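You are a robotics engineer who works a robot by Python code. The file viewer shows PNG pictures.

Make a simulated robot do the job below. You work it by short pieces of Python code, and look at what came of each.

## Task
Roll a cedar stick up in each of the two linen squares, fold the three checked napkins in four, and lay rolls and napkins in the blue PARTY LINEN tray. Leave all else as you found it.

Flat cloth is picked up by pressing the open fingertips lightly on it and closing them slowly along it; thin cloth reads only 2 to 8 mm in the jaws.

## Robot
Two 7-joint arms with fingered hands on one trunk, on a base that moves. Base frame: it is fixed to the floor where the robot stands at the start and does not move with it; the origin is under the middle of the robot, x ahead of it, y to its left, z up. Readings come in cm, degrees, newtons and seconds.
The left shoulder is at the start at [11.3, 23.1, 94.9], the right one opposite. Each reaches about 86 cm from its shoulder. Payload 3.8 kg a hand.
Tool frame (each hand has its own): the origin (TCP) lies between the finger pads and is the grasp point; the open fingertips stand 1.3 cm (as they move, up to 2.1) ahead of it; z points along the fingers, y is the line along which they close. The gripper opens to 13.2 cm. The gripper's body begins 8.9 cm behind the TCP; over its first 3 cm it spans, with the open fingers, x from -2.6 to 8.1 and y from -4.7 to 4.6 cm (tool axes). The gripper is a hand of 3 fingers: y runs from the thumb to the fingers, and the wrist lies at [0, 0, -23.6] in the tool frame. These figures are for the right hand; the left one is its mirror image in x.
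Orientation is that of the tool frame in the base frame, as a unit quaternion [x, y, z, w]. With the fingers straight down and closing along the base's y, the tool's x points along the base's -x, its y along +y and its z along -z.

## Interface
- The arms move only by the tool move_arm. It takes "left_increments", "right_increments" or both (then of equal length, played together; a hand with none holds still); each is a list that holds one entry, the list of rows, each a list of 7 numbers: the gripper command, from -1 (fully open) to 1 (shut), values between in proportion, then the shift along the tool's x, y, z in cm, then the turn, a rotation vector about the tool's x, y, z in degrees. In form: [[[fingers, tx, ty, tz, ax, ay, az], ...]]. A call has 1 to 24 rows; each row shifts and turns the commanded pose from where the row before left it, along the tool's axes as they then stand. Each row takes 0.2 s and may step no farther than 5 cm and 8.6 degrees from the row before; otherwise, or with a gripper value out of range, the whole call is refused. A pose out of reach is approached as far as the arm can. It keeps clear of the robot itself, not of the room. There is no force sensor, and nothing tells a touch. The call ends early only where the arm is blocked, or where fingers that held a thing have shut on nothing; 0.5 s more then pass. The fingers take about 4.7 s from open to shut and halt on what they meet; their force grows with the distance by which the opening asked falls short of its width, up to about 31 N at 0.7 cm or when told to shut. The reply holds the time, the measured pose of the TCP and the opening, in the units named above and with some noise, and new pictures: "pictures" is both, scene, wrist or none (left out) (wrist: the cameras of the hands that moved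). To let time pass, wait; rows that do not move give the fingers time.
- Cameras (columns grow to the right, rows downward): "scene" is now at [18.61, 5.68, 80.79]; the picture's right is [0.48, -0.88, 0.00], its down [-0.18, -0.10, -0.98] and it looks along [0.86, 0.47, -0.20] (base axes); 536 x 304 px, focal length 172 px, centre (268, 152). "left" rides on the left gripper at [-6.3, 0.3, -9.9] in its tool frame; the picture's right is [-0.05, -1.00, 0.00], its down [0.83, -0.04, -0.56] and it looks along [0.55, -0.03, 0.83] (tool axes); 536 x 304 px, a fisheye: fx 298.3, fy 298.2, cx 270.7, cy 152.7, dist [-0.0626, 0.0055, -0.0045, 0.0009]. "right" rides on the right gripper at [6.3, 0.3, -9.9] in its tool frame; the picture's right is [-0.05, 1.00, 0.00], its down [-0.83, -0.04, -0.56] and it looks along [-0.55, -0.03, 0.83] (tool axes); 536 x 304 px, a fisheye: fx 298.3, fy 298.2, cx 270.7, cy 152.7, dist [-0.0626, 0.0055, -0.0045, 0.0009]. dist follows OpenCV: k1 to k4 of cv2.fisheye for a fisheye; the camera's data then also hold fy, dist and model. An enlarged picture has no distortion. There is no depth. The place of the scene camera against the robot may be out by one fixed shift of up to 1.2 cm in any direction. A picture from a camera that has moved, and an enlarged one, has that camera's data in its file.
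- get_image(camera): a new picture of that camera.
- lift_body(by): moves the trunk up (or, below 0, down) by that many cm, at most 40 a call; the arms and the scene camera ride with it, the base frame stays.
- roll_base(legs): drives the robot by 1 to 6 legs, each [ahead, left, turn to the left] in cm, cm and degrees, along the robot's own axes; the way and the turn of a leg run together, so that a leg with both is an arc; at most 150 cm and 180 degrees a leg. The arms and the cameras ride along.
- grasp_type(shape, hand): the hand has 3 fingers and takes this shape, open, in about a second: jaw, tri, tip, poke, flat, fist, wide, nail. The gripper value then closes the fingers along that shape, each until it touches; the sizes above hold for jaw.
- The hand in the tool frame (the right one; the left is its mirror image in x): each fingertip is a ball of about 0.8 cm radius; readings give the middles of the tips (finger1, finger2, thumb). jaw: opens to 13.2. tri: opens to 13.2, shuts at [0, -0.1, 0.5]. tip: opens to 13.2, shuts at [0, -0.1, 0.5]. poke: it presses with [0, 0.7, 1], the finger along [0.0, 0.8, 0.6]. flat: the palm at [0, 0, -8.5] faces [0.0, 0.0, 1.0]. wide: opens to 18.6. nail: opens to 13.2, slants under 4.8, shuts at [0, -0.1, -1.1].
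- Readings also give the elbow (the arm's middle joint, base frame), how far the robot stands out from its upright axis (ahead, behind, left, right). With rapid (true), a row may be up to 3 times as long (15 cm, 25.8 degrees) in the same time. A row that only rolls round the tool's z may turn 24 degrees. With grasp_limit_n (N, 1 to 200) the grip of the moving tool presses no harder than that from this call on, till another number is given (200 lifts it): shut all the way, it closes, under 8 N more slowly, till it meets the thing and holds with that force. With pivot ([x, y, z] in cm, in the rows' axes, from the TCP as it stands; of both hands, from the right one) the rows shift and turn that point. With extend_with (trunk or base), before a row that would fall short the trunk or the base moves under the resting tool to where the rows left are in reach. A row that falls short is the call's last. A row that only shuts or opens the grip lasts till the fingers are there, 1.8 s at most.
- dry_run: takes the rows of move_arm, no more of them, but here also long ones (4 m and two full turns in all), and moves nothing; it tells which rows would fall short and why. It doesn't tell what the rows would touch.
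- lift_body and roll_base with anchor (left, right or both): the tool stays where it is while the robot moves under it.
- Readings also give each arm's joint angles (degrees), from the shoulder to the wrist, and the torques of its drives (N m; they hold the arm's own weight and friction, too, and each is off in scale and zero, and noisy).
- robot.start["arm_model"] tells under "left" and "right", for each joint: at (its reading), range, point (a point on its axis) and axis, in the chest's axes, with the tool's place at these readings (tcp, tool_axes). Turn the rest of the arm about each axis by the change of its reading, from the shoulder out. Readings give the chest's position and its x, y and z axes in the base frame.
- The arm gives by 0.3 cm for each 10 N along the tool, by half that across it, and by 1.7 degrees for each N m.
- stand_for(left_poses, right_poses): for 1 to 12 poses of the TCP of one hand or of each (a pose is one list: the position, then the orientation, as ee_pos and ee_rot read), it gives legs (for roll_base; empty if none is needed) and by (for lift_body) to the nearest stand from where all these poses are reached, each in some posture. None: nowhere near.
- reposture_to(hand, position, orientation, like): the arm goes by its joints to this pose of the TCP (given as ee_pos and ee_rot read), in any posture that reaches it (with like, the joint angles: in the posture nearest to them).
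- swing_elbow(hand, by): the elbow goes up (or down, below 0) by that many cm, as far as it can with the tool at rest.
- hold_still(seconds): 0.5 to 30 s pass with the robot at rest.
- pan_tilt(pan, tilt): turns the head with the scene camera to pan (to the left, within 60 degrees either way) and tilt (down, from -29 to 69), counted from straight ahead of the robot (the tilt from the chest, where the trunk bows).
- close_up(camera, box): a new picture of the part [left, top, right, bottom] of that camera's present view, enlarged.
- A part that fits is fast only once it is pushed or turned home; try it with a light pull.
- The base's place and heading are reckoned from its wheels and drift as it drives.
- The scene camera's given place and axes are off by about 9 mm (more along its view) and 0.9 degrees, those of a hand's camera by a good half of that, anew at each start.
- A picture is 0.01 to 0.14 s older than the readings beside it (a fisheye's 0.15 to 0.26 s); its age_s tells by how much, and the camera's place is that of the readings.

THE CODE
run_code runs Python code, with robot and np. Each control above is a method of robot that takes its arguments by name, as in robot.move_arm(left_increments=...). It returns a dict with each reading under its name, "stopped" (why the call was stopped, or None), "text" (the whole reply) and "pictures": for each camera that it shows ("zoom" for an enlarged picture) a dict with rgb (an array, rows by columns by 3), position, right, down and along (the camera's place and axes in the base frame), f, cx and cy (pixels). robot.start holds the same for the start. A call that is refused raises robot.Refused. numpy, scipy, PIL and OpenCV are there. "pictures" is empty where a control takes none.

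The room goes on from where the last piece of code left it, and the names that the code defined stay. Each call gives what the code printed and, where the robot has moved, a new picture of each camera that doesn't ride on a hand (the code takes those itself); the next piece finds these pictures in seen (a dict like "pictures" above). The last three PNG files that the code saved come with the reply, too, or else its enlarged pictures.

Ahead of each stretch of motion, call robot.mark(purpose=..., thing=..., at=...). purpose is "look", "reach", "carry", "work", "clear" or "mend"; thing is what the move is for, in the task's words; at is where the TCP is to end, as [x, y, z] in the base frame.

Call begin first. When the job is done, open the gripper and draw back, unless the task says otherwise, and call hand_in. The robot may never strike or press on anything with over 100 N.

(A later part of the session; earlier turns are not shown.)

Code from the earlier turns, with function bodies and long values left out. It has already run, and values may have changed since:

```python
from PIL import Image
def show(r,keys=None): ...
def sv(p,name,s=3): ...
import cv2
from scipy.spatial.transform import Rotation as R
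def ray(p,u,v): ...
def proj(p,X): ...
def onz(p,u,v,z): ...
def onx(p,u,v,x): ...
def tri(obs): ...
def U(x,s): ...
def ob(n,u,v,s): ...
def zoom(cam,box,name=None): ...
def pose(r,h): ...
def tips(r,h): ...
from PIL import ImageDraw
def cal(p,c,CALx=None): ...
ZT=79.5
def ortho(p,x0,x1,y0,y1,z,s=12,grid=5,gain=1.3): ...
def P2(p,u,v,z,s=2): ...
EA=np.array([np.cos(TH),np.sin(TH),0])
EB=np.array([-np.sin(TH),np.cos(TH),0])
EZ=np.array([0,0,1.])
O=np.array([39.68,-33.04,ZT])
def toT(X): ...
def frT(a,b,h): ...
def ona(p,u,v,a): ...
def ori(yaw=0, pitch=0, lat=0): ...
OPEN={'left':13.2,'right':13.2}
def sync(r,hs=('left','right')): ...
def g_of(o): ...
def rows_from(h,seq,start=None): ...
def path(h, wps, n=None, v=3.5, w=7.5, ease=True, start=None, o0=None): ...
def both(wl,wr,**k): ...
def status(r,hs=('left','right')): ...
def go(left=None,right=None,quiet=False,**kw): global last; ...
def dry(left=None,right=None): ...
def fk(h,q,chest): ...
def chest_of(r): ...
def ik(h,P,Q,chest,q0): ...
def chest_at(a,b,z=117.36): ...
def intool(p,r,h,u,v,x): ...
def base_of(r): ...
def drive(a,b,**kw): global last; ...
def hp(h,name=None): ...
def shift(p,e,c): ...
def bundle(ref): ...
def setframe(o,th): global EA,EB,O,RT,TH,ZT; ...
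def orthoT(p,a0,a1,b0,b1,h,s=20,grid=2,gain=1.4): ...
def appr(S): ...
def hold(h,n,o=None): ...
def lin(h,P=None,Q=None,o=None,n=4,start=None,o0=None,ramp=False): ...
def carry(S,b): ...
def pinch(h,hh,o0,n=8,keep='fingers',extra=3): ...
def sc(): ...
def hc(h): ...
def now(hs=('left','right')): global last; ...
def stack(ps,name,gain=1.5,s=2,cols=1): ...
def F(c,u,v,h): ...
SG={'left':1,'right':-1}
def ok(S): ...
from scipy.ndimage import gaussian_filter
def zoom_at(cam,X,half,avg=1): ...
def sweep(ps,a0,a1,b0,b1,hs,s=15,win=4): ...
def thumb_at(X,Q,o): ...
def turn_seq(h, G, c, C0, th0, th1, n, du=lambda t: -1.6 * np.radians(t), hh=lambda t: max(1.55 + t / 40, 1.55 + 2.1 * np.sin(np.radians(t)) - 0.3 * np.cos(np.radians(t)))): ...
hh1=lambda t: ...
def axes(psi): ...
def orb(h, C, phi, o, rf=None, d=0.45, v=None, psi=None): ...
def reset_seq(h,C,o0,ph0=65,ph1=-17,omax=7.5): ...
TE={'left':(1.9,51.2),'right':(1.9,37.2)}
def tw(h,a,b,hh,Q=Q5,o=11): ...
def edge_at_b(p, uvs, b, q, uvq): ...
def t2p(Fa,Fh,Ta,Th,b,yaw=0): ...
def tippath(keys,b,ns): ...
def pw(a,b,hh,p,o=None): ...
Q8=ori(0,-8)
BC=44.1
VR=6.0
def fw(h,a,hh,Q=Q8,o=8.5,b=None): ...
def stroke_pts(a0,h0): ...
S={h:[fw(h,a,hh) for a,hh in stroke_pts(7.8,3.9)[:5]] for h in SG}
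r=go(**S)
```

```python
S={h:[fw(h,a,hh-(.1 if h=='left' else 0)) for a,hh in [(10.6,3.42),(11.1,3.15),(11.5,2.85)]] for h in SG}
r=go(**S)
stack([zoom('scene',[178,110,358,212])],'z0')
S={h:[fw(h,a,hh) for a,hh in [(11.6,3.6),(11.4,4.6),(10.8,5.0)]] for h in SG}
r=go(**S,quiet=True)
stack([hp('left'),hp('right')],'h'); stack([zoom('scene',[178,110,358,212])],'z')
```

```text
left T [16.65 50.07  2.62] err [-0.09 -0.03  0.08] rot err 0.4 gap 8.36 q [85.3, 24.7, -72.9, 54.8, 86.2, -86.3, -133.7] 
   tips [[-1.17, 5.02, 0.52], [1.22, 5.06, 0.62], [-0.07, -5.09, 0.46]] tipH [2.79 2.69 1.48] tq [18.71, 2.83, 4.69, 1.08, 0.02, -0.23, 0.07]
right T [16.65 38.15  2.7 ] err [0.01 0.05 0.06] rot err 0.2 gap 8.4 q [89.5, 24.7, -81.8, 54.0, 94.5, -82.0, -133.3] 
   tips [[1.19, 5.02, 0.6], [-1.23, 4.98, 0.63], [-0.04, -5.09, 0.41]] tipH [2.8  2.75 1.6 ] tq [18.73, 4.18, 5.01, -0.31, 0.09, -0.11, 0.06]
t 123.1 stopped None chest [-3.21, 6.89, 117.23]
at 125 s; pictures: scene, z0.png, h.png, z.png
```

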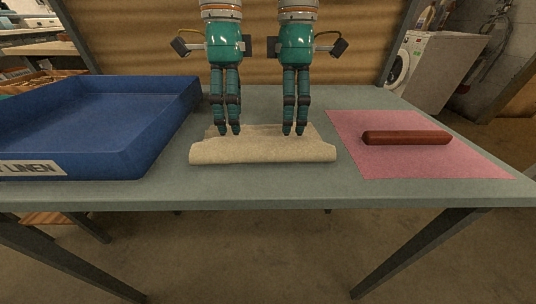

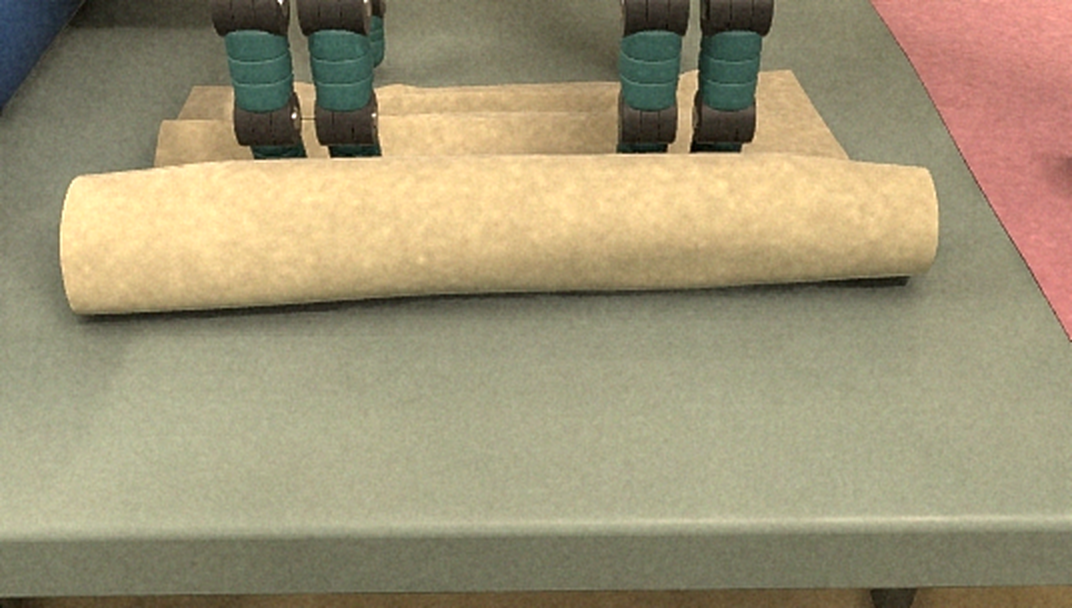

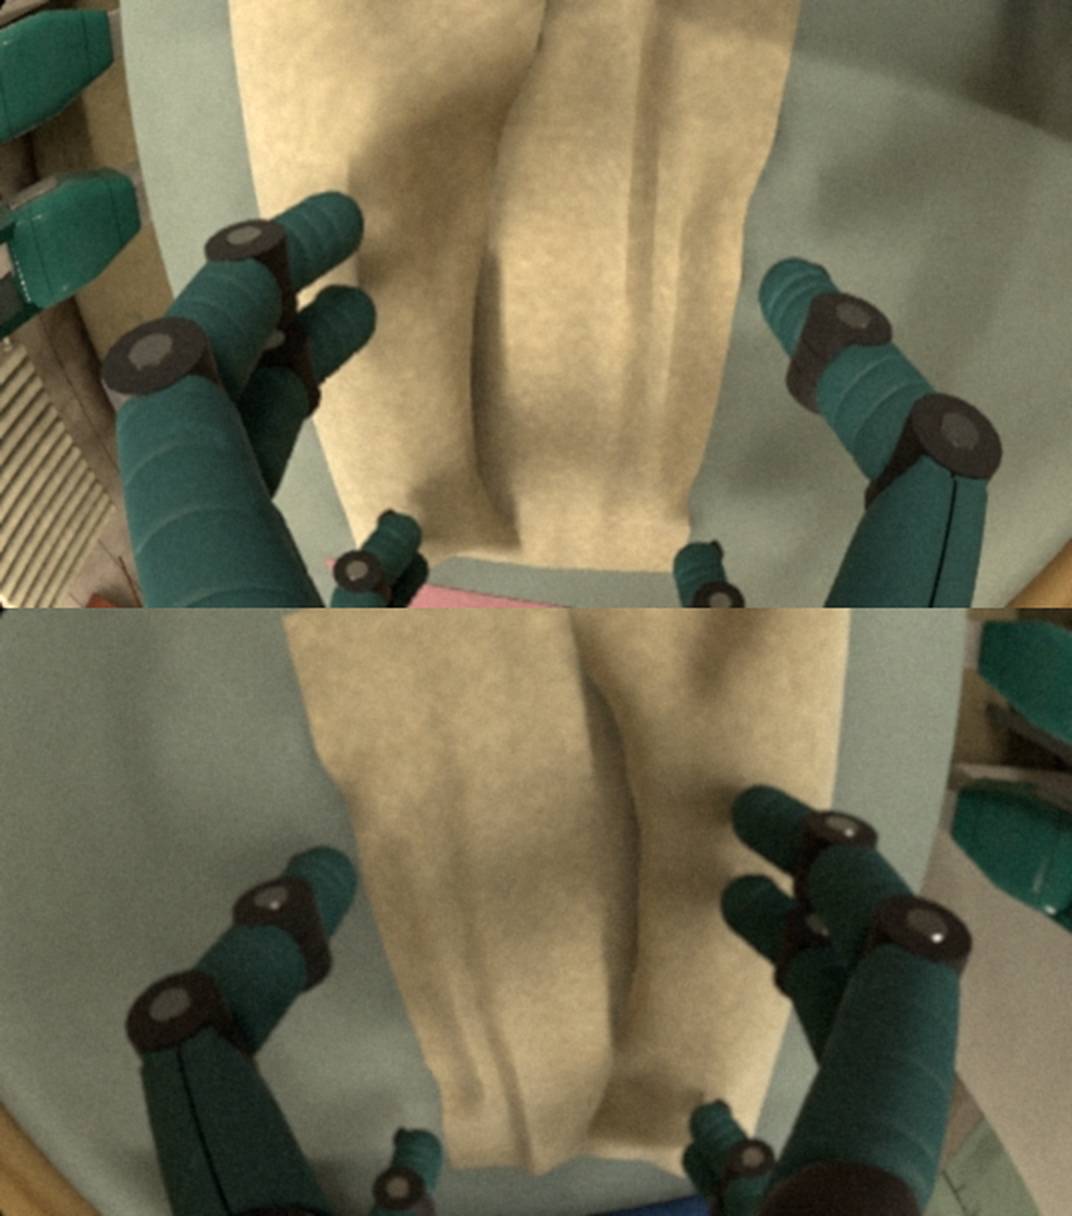

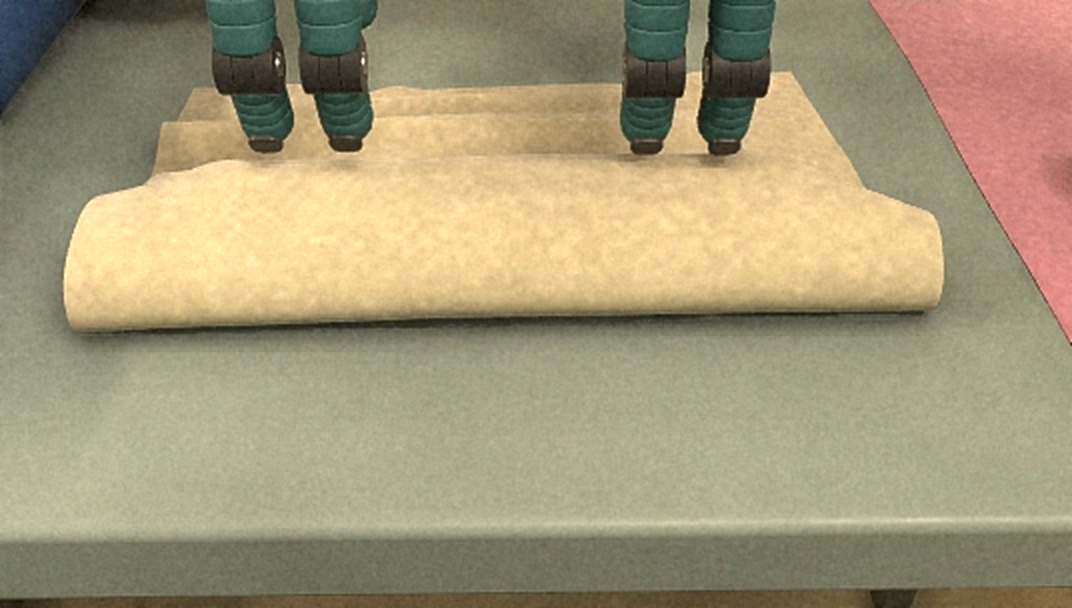

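```python
def profile(a0,a1,b0,b1,name='pf',hmax=5.5,hmid=2,half=90,cams=('left','right'),avg=2,s=15):
    X=frT((a0+a1)/2,(b0+b1)/2,hmid)
    ps=[zoom_at(c,X,half,avg) for c in cams]
    hs=np.arange(-.3,hmax,.05)
    As,Bs,Sc=sweep(ps,a0,a1,b0,b1,hs,s=s,win=3)
    M=np.nan_to_num(Sc[:,:,8:-8].mean(2))
    im=np.clip(M[::-1,::-1],0,1)*255; im=cv2.resize(im.astype(np.uint8),(int((a1-a0)*60),int((hs[-1]-hs[0])*60)),interpolation=cv2.INTER_LINEAR)
    im=Image.fromarray(cv2.applyColorMap(im,cv2.COLORMAP_INFERNO)[...,::-1].copy()); d=ImageDraw.Draw(im,'RGBA')
    for a in range(int(np.ceil(a0)),int(a1)+1): d.line([(a-a0)*60,0,(a-a0)*60,im.height],fill=(255,255,255,60)); d.text(((a-a0)*60+2,2),str(a),fill='cyan')
    for h in range(0,int(hmax)+1): y=(hs[-1]-h)*60; d.line([0,y,im.width,y],fill=(255,255,255,60)); d.text((2,y),str(h),fill='cyan')
    stack([np.array(im),np.hstack([np.clip(p['rgb']*1.4,0,255) for p in ps]) if ps[0]['rgb'].shape==ps[1]['rgb'].shape else np.array(im)[:1]],name,gain=1,s=1)
profile(4,23,41.5,46.5,half=130)
```

```text
at 125 s; pictures: pf.png
```

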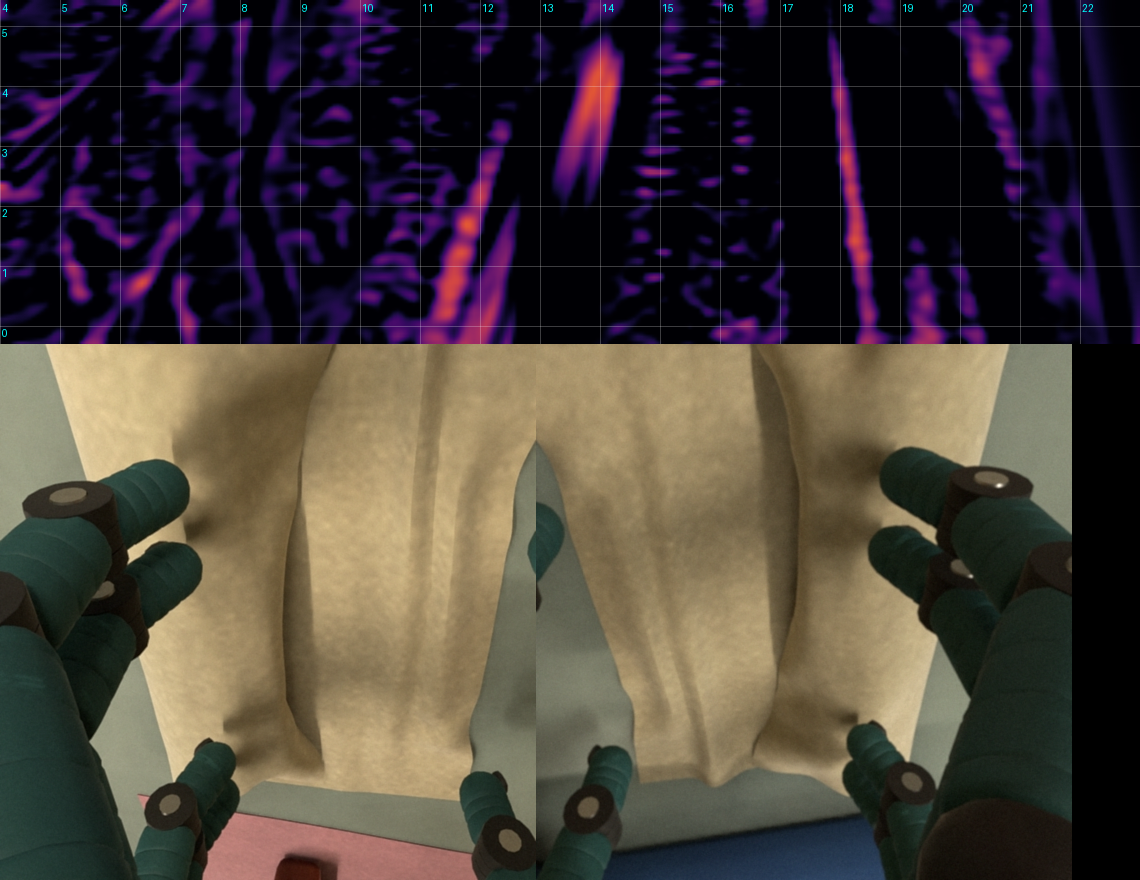

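```python
def hpim(p,W):
    uv=proj(p,W).astype(np.float32); g=gaussian_filter(p['rgb'].astype(np.float32).mean(2),1.0)
    im=np.log(cv2.remap(g,uv[...,0],uv[...,1],cv2.INTER_LINEAR)+5); im=im-gaussian_filter(im,(6,3)); im=im-gaussian_filter(im,(0.1,6))
    return np.clip(im,-.02,.02)
def align(ps,a0,a1,b0,b1,h=.25,s=15):
    As=np.arange(a1,a0,-1/s); Bs=np.arange(b1,b0,-1/s); B,A=np.meshgrid(Bs,As); W=O+A[...,None]*EA+B[...,None]*EB+h*EZ
    I0=hpim(ps[0],W); best=(-1,)
    for da in np.arange(-.9,.91,.06):
        for db in np.arange(-1.5,1.51,.08):
            I1=hpim(ps[1],W+da*EA+db*EB); c=(I0*I1).sum()/np.sqrt((I0**2).sum()*(I1**2).sum())
            if c>best[0]: best=(c,da,db)
    return best
X=frT(12,44,2); ps=[zoom_at(c,X,100,4) for c in('left','right')]
for p in ps: p['g']=None
bst=align(ps,13.6,17.2,41.5,46.5); print(bst)
def profile2(ps,off,a0,a1,b0,b1,name='pf',hmax=5.5,s=15):
    hs=np.arange(-.3,hmax,.04); As=np.arange(a1,a0,-1/s); Bs=np.arange(b1,b0,-1/s); B,A=np.meshgrid(Bs,As); M=[]
    for h in hs:
        W=O+A[...,None]*EA+B[...,None]*EB+h*EZ; I0=hpim(ps[0],W); I1=hpim(ps[1],W+off[0]*EA+off[1]*EB)
        f=lambda x:gaussian_filter(x.mean(1),2.0); M.append(f(I0*I1)/np.sqrt(f(I0**2)*f(I1**2)+1e-12))
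    M=np.array(M)
    im=np.clip(M[::-1,::-1]*1.5,0,1)*255; im=cv2.resize(im.astype(np.uint8),(int((a1-a0)*80),int((hs[-1]-hs[0])*80)),interpolation=cv2.INTER_LINEAR)
    im=Image.fromarray(cv2.applyColorMap(im,cv2.COLORMAP_INFERNO)[...,::-1].copy()); d=ImageDraw.Draw(im,'RGBA')
    for a in range(int(np.ceil(a0)),int(a1)+1): d.line([(a-a0)*80,0,(a-a0)*80,im.height],fill=(255,255,255,60)); d.text(((a-a0)*80+2,2),str(a),fill='cyan')
    for h in range(0,int(hmax)+1): y=(hs[-1]-h)*80; d.line([0,y,im.width,y],fill=(255,255,255,60)); d.text((2,y),str(h),fill='cyan')
    im.save(name+'.png')
profile2(ps,bst[1:],5,19,41.5,46.5)
stack([zoom('left',[110,0,310,200]),zoom('right',[250,0,450,200]),zoom('left',[170,204,290,304]),zoom('right',[270,204,390,304])],'z',cols=2,s=1.4,gain=1.4)
```

```text
(np.float32(0.64186674), np.float64(-0.4200000000000005), np.float64(-0.29999999999999893))
at 125 s; pictures: pf.png, z.png
```

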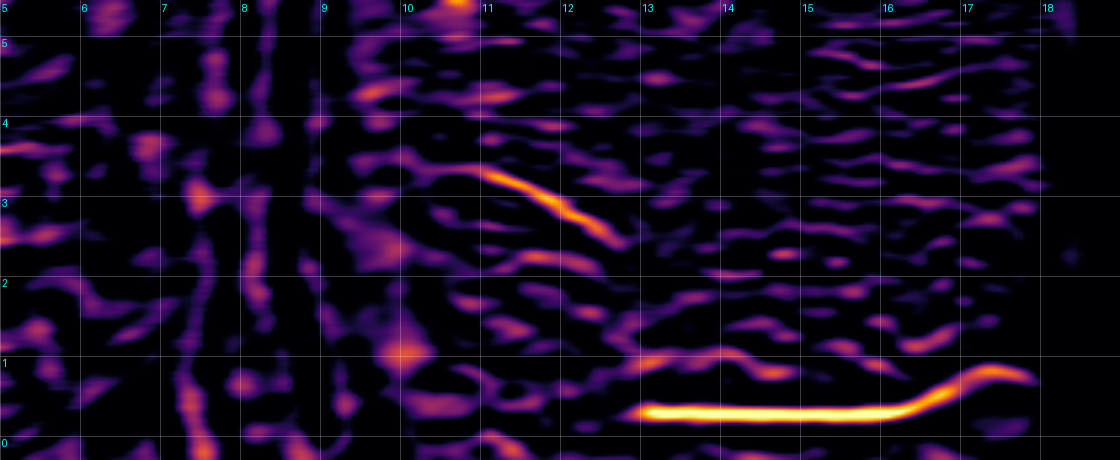

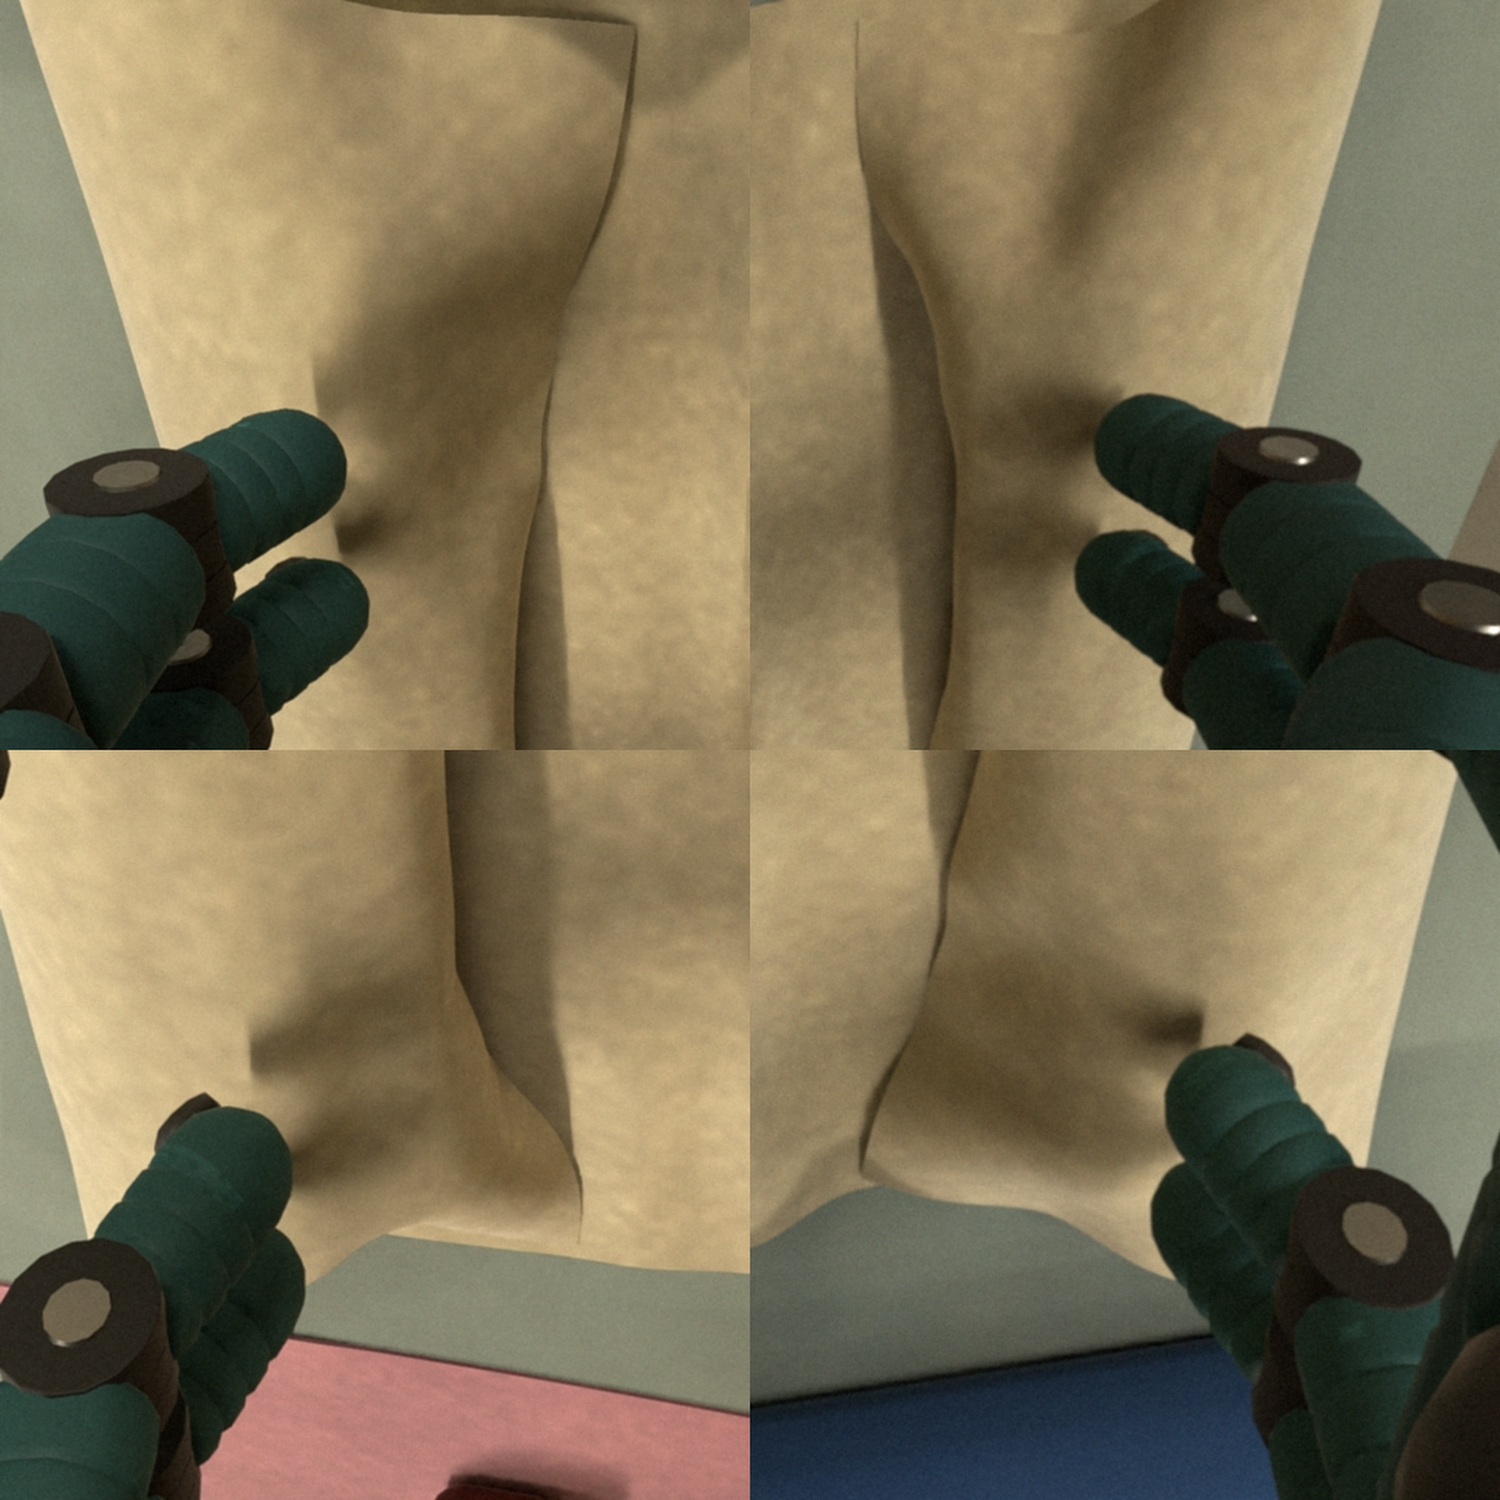

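```python
zs=cal(zoom('scene',[178,110,358,212]),'scene')
for n,u,v,hh in[('far before',500,76,.25),('far now',500,86,.25),('near before',540,344,.4),('near now',540,320,.4),('farR before',780,62,.25),('farR now',790,72,.25),('farL now',195,88,.25)]: print(n,toT(onz(zs,u/2,v/2,ZT+hh)))
stack([orthoT(hc(h),2,26,28,60,0.25,s=25) for h in('left','right')],'o',gain=.9,s=1,cols=2)
stack([zoom('scene',[180,130,230,175]),zoom('scene',[295,130,345,175])],'z',cols=2,s=1.5)
```

```text
far before [21.34 44.1   0.25]
far now [20.54 44.09  0.25]
near before [ 5.77 42.68  0.4 ]
near now [ 6.77 42.66  0.4 ]
farR before [22.55 32.53  0.25]
farR now [21.72 32.29  0.25]
farL now [20.33 56.12  0.25]
at 125 s; pictures: o.png, z.png
```

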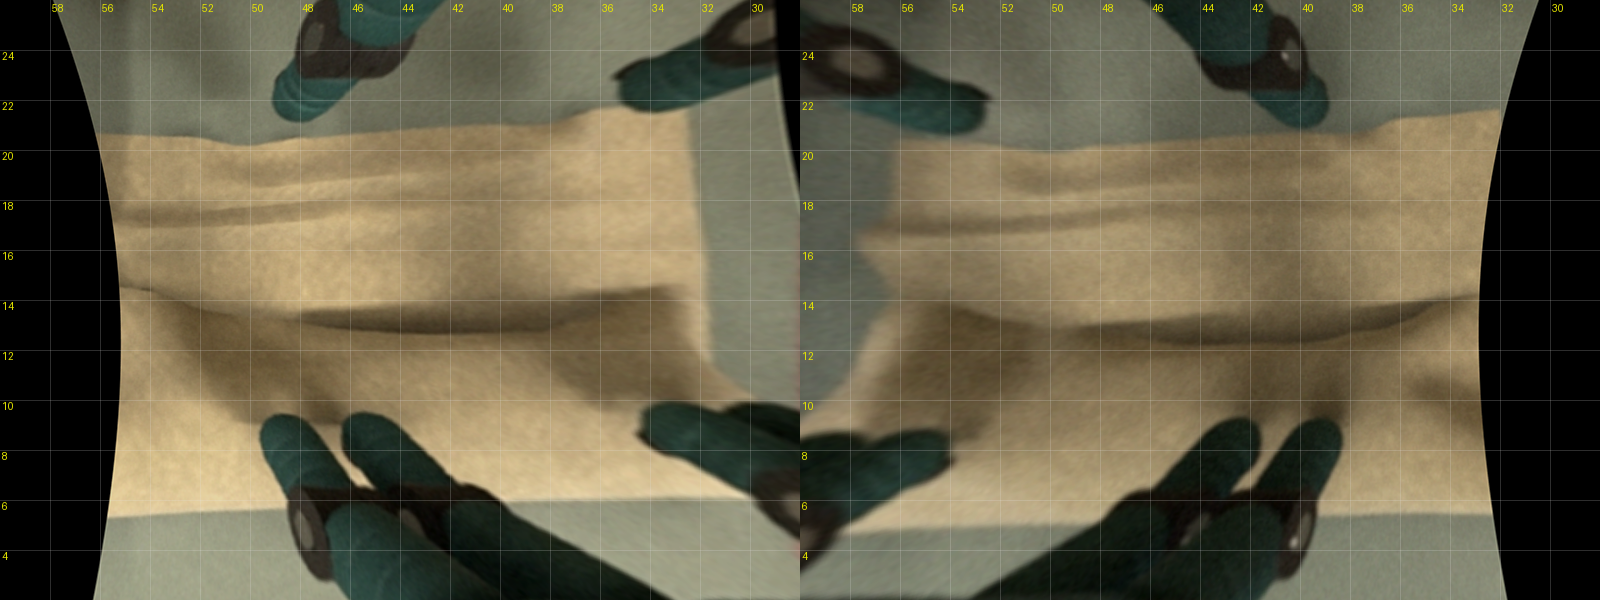

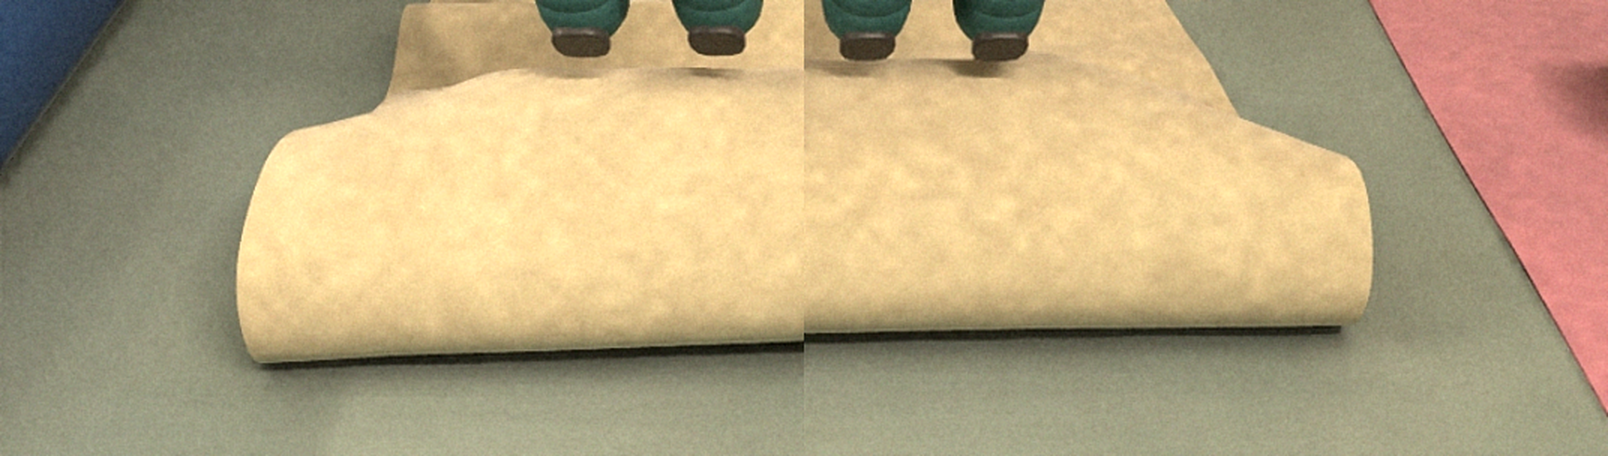

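```python
print('top silhouette',[toT(onz(zs,u/2,v/2,ZT+3.2)) for u,v in[(240,160),(500,156),(760,153)]])
for ab in(-37.5,-33,-29,-25):
    ch=chest_at(ab,44); out=[]
    for p_ in(-35,-40,-45,-50,-55,-60):
        for h in('right',):
            P,Q,_=pw(10.5,38.1,3.6,p_); q,e=ik(h,P,Q,ch,[100,25,-85,50,110,-100,-135]); out.append((p_,round(e,1),round(q[5]),round(q[3])))
    print(ab,out)
for p_ in(-40,-45,-50,-55):
    S=both(*[[pw(10.5,BC+SG[h]*VR,5,p_)] for h in('left','right')]); print(p_,ok(S))
```

```text
top silhouette [array([10.92, 51.81,  3.2 ]), array([11.16, 43.87,  3.2 ]), array([11.35, 35.8 ,  3.2 ])]
-37.5 [(-35, np.float64(0.0), -101, 39), (-40, np.float64(0.0), -110, 15), (-45, np.float64(1.5), -113, 11), (-50, np.float64(2.9), -115, 11), (-55, np.float64(4.3), -115, 12), (-60, np.float64(5.8), -115, 15)]
-33 [(-35, np.float64(0.0), -95, 62), (-40, np.float64(0.0), -100, 53), (-45, np.float64(0.0), -106, 42), (-50, np.float64(0.0), -114, 26), (-55, np.float64(1.0), -115, 15), (-60, np.float64(2.5), -115, 18)]
-29 [(-35, np.float64(0.0), -90, 75), (-40, np.float64(0.0), -94, 69), (-45, np.float64(0.0), -99, 61), (-50, np.float64(0.0), -105, 53), (-55, np.float64(0.0), -111, 43), (-60, np.float64(0.0), -115, 29)]
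-25 [(-35, np.float64(0.0), -85, 87), (-40, np.float64(0.0), -89, 81), (-45, np.float64(0.0), -93, 75), (-50, np.float64(0.0), -98, 68), (-55, np.float64(0.0), -103, 61), (-60, np.float64(0.0), -109, 54)]
left hand would fall short: row 6 (row 6: the arm is stretched; short by 0.6 cm and 4.0 degrees; the last pose is in reach with the trunk moved by -10.0 cm; with extend_with the robot looks for a place from which the rows are in reach)
right hand would fall short: row 6 (row 6: the arm is stretched; short by 0.5 cm and 4.0 degrees; the last pose is in reach with the trunk moved by -10.0 cm; with extend_with the robot looks for a place from which the rows are in reach)
left fingertips at the last pose, as now bent (base frame): [[40.3, 19.0, 87.9], [40.5, 16.7, 87.8], [48.2, 18.6, 81.5]]
right fingertips at the last pose, as now bent (base frame): [[41.8, 4.8, 87.8], [41.5, 7.2, 87.8], [49.5, 6.8, 81.5]]
-40 False
left hand would fall short: row 5, 6 (row 5: the arm is stretched; short by 0.8 cm and 7.0 degrees; the last pose is in reach with the trunk moved by -15.0 cm; with extend_with the robot looks for a place from which the rows are in reach)
right hand would fall short: row 5, 6 (row 5: the arm is stretched; short by 0.8 cm and 7.0 degrees; the last pose is in reach with the trunk moved by -5.0 cm; with extend_with the robot looks for a place from which the rows are in reach)
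left fingertips at the last pose, as now bent (base frame): [[40.6, 19.1, 88.2], [40.8, 16.7, 88.1], [47.9, 18.6, 81.1]]
right fingertips at the last pose, as now bent (base frame): [[42.1, 4.8, 88.1], [41.8, 7.2, 88.1], [49.2, 6.7, 81.1]]
-45 False
left hand would fall short: row 5, 6, 7 (row 5: the arm is stretched; short by 0.7 cm and 6.0 degrees; the last pose is in reach with the trunk moved by -10.0 cm; with extend_with the robot looks for a place from which the rows are in reach)
right hand would fall short: row 5, 6, 7 (row 5: the arm is stretched; short by 0.7 cm and 6.0 degrees; the last pose is in reach with the trunk moved by -10.0 cm; with extend_with the robot looks for a place from which the rows are in reach)
left fingertips at the last pose, as now bent (base frame): [[40.9, 19.1, 88.5], [41.1, 16.7, 88.4], [47.6, 18.6, 80.8]]
right fingertips at the last pose, as now bent (base frame): [[42.4, 4.8, 88.4], [42.1, 7.2, 88.4], [48.9, 6.7, 80.8]]
-50 False
left hand would fall short: row 5, 6, 7, 8 (row 5: the arm is stretched; short by 0.6 cm and 6.0 degrees; no clear posture reaches the last pose from here; it does with the base 10.0 cm ahead and 0.0 to the left and the trunk moved by -15.0; with extend_with the robot looks for a place from which the rows are in reach)
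right hand would fall short: row 5, 6, 7, 8 (row 5: the arm is stretched; short by 0.5 cm and 6.0 degrees; no clear posture reaches the last pose from here; it does with the base 10.0 cm ahead and 0.0 to the left and the trunk moved by -15.0; with extend_with the robot looks for a place from which the rows are in reach)
left fingertips at the last pose, as now bent (base frame): [[41.3, 19.1, 88.7], [41.5, 16.7, 88.7], [47.3, 18.5, 80.5]]
right fingertips at the last pose, as now bent (base frame): [[42.7, 4.9, 88.7], [42.5, 7.3, 88.7], [48.5, 6.7, 80.5]]
-55 False
at 125 s; pictures: scene
```

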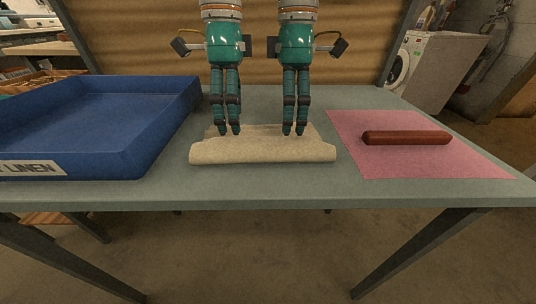

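```python
robot.mark(purpose="reach",thing="beige linen roll",at=frT(9.7,38.1,2).tolist())
r=drive(-26.3,44.1,anchor='both'); 
r=robot.pan_tilt(pan=0,tilt=52); last=r; status(r); sync(r)
p=sc()
stack([orthoT(q,-2,26,26,66,0.25,s=16) for q in(p,hc('left'),hc('right'))],'o',gain=.9,s=1,cols=3)
```

```text
base [-26.6  43.7] 5.7 None [51.0, 28.0, 40.0, 39.0]
left T [15.72 50.03  4.89] err [ 0.05 -0.01 -0.02] rot err 0.0 gap 8.36 q [81.1, 38.6, -73.1, 94.7, 85.5, -87.1, -108.1] 
   tips [[-1.17, 5.02, 0.52], [1.22, 5.06, 0.62], [-0.07, -5.09, 0.46]] tipH [5.08 4.98 3.72] tq [16.57, 3.0, 6.16, 1.36, 0.08, -0.2, 0.08]
right T [15.63 38.18  4.74] err [ 0.04  0.01 -0.01] rot err 0.0 gap 8.44 q [89.2, 38.5, -84.0, 93.8, 92.1, -78.6, -107.4] 
   tips [[1.19, 5.02, 0.6], [-1.23, 4.98, 0.63], [-0.04, -5.09, 0.41]] tipH [4.84 4.8  3.63] tq [16.15, 4.12, 6.25, -0.05, 0.11, -0.04, 0.07]
t 128.8 stopped None chest [7.72, 8.08, 117.29]
at 129 s; pictures: scene, o.png
```

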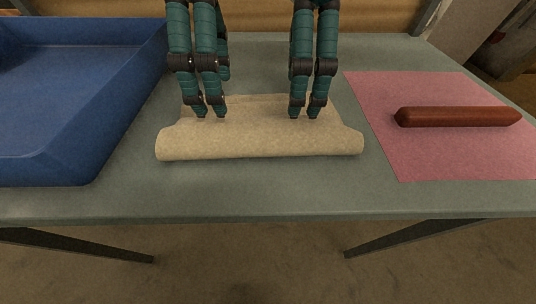

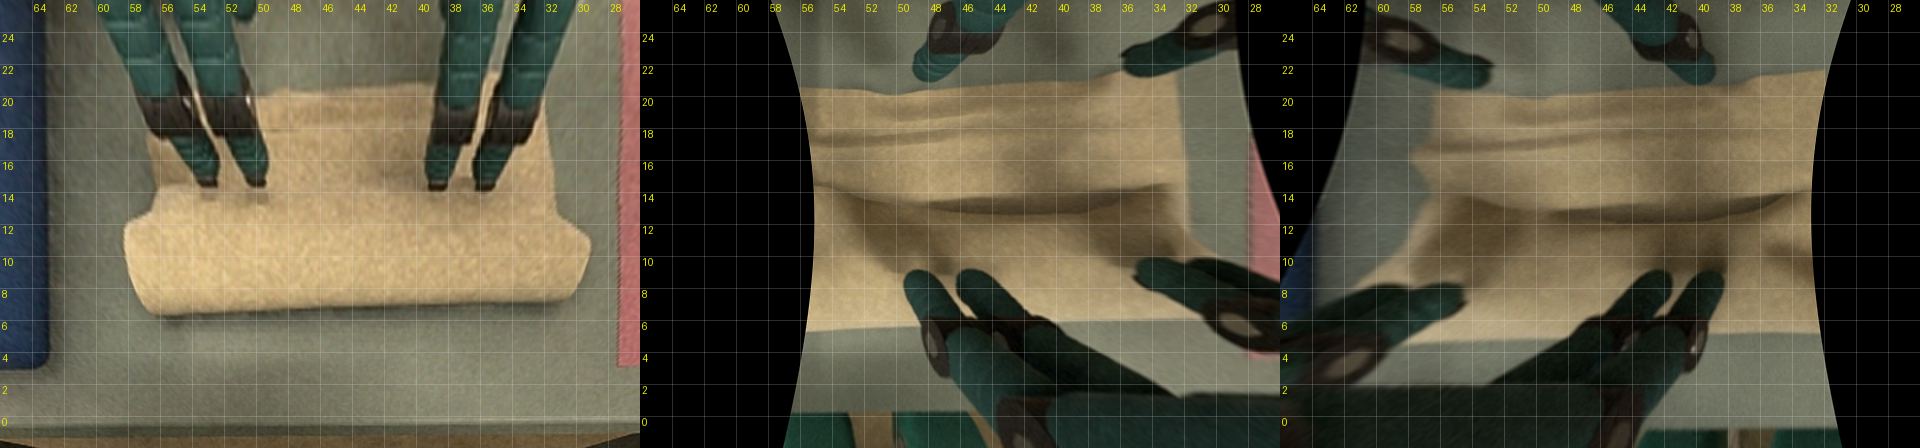

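```python
V=5.9; cR=(9.6,44.0,1.6); PSI=cR[2]
def rw(h,u,hh,p,o,c=None):
    c=c or cR; ea,eb=axes(c[2]); Q=R.from_rotvec(-eb*np.radians(p))*ori(c[2],0)
    return (F(c,u,SG[h]*V,hh)-Q.apply([0,0,.45]),Q,o)
S=both(*[[rw(h,0.2,5.3,-3,5.3),rw(h,-.7,4.6,0,5.3),rw(h,-.8,1.6,2,5.3)] for h in('left','right')],v=.8)
for h in SG: S[h]=[(p,q,5.3) for p,q,o in S[h]]
robot.mark(purpose="reach",thing="beige linen roll",at=S['right'][-1][0].tolist())
r=go(**S)
stack([hp('left'),hp('right')],'h')
```

```text
left T [ 8.53 49.95  2.04] err [-0.09  0.08 -0.01] rot err 0.4 gap 5.32 q [76.1, 41.5, -77.9, 117.1, 68.8, -84.2, -86.4] 
   tips [[-1.1, 3.47, 0.51], [1.19, 3.42, 0.58], [-0.02, -3.61, 0.41]] tipH [1.42 1.36 1.74] tq [14.09, 2.89, 5.53, 2.08, -0.15, -0.18, 0.12]
right T [ 8.98 38.07  2.07] err [ 0.03 -0.01  0.02] rot err 0.2 gap 5.28 q [86.3, 41.1, -88.6, 115.4, 73.5, -74.8, -86.9] 
   tips [[1.28, 3.39, 0.55], [-1.22, 3.39, 0.54], [-0.02, -3.6, 0.39]] tipH [1.41 1.43 1.79] tq [13.8, 3.79, 5.4, 0.57, -0.09, 0.05, 0.1]
t 132.8 stopped None chest [7.71, 8.08, 117.29]
at 133 s; pictures: scene, h.png
```

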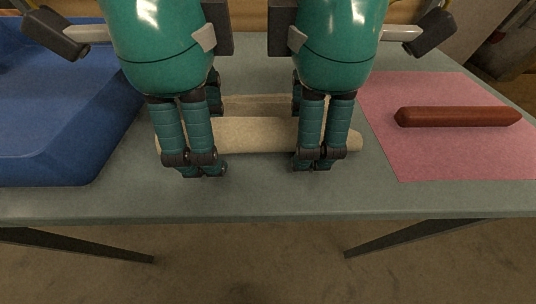

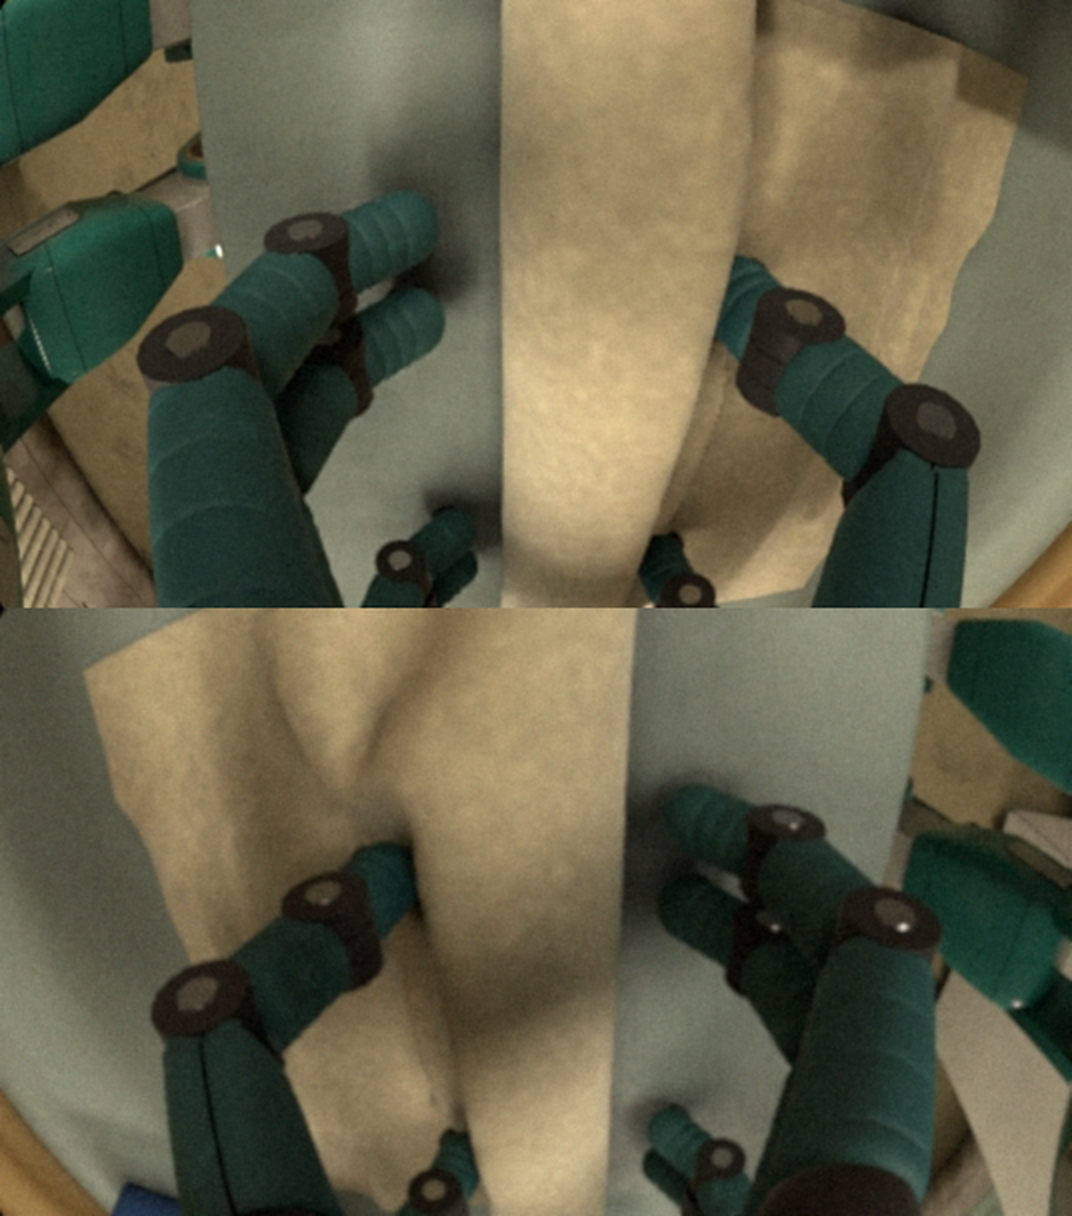

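```python
S={}
for h in SG:
    P,Q,_=rw(h,0,1.58,6,0); s=lin(h,P,Q,o=2.0,n=7,ramp=True); S[h]=s+[s[-1]]*2
r=go(**S,grasp_limit_n=12)
stack([hp('left'),hp('right')],'h'); stack([zoom('scene',[150,85,380,215])],'z')
```

```text
left T [ 9.32 49.98  2.04] err [-0.07  0.09  0.01] rot err 0.2 gap 2.48 q [76.5, 41.4, -78.9, 118.6, 64.3, -84.6, -84.1] 
   tips [[-1.21, 1.9, 0.42], [1.23, 1.87, 0.43], [0.07, -2.11, 0.37]] tipH [1.43 1.42 1.89] tq [14.67, 1.82, 5.84, 1.88, -0.06, -0.12, 0.07]
right T [ 9.67 38.06  2.08] err [-0.05 -0.04  0.05] rot err 0.3 gap 2.64 q [87.2, 41.1, -90.1, 117.2, 68.9, -74.5, -83.7] 
   tips [[1.21, 2.15, 0.53], [-1.2, 2.13, 0.54], [0.06, -1.98, 0.38]] tipH [1.33 1.32 1.91] tq [13.54, 4.12, 5.4, 0.11, -0.33, 0.03, 0.11]
t 134.9 stopped None chest [7.72, 8.08, 117.28]
at 135 s; pictures: scene, h.png, z.png
```

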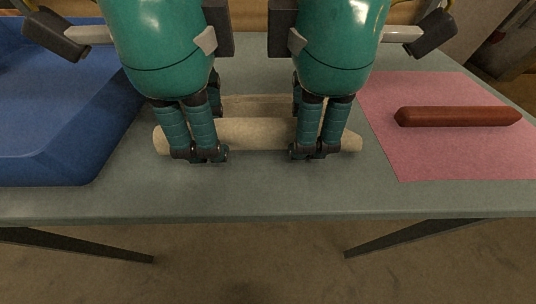

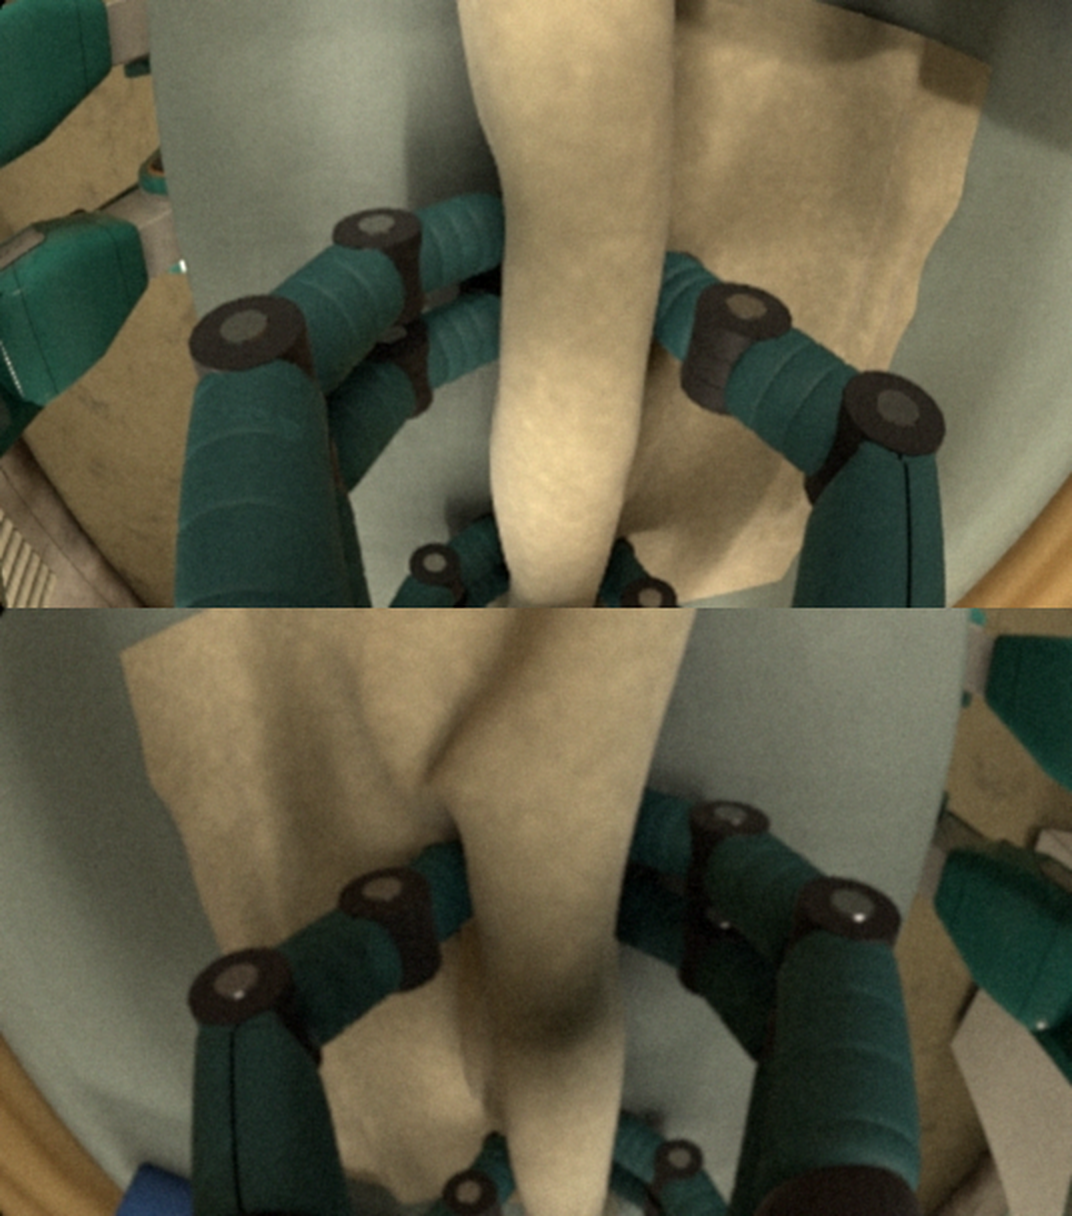

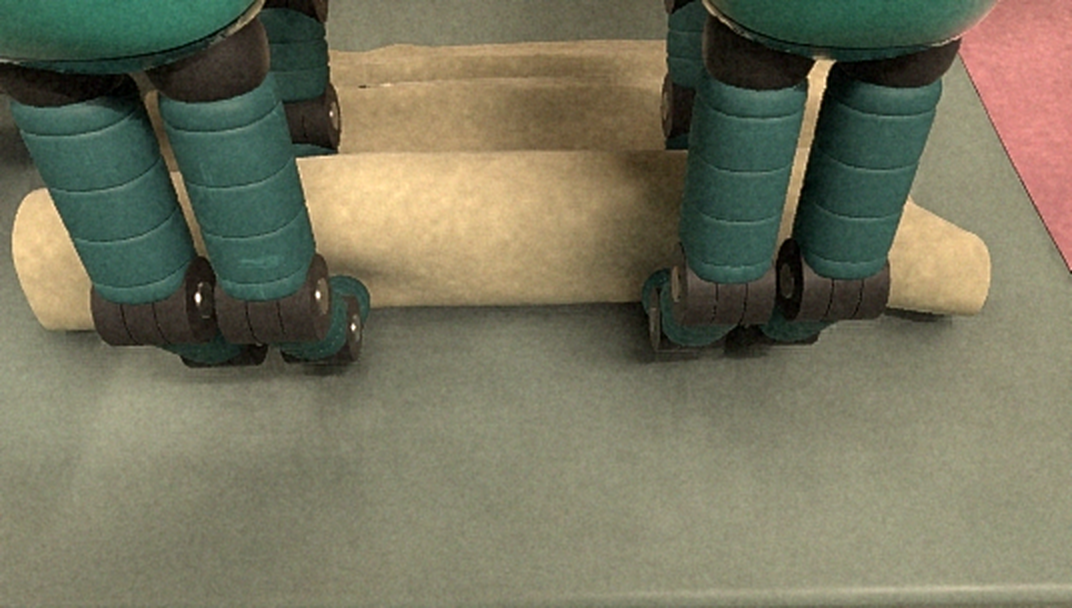

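```python
from scipy.interpolate import PchipInterpolator
def rollpath(h,keys,ns,o=None,c=None):
    keys=np.array(keys,float); cc=np.r_[0,np.cumsum(ns)]; f=PchipInterpolator(cc,keys)
    return [rw(h,*f(i)[:3],(f(i)[3] if keys.shape[1]>3 else (OPEN[h] if o is None else o)),c) for i in range(1,cc[-1]+1)]
KK=[(0,1.58,6),(0.1,2.7,-9),(0.3,3.7,-29),(0.6,3.8,-49),(0.7,3.6,-57),(0.6,3.0,-55)]
S={h:rollpath(h,KK,[3,3,3,2,3]) for h in SG}
if ok(S):
    robot.mark(purpose="work",thing="beige linen roll",at=S['right'][-1][0].tolist())
    r=go(**S)
    stack([hp('left'),hp('right')],'h'); stack([zoom('scene',[150,85,380,215])],'z')
```

```text
left T [10.32 49.99  3.27] err [-0.09  0.06  0.01] rot err 0.3 gap 2.36 q [78.2, 19.9, -76.3, 47.1, 116.6, -111.7, -133.5] 
   tips [[-1.21, 1.9, 0.42], [1.23, 1.78, 0.51], [0.07, -2.11, 0.37]] tipH [4.58 4.44 1.33] tq [17.46, 2.81, 4.29, 1.43, 0.48, -0.52, 0.14]
right T [10.73 38.17  3.28] err [-0.    0.04  0.02] rot err 0.2 gap 2.6 q [82.0, 15.2, -83.2, 39.8, 120.2, -112.5, -139.5] 
   tips [[1.19, 2.02, 0.57], [-1.2, 2.13, 0.54], [0.06, -1.98, 0.38]] tipH [4.61 4.72 1.44] tq [16.95, 3.84, 3.56, -0.51, 0.29, -0.43, 0.14]
t 138.0 stopped None chest [7.7, 8.07, 117.31]
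at 138 s; pictures: scene, h.png, z.png
```

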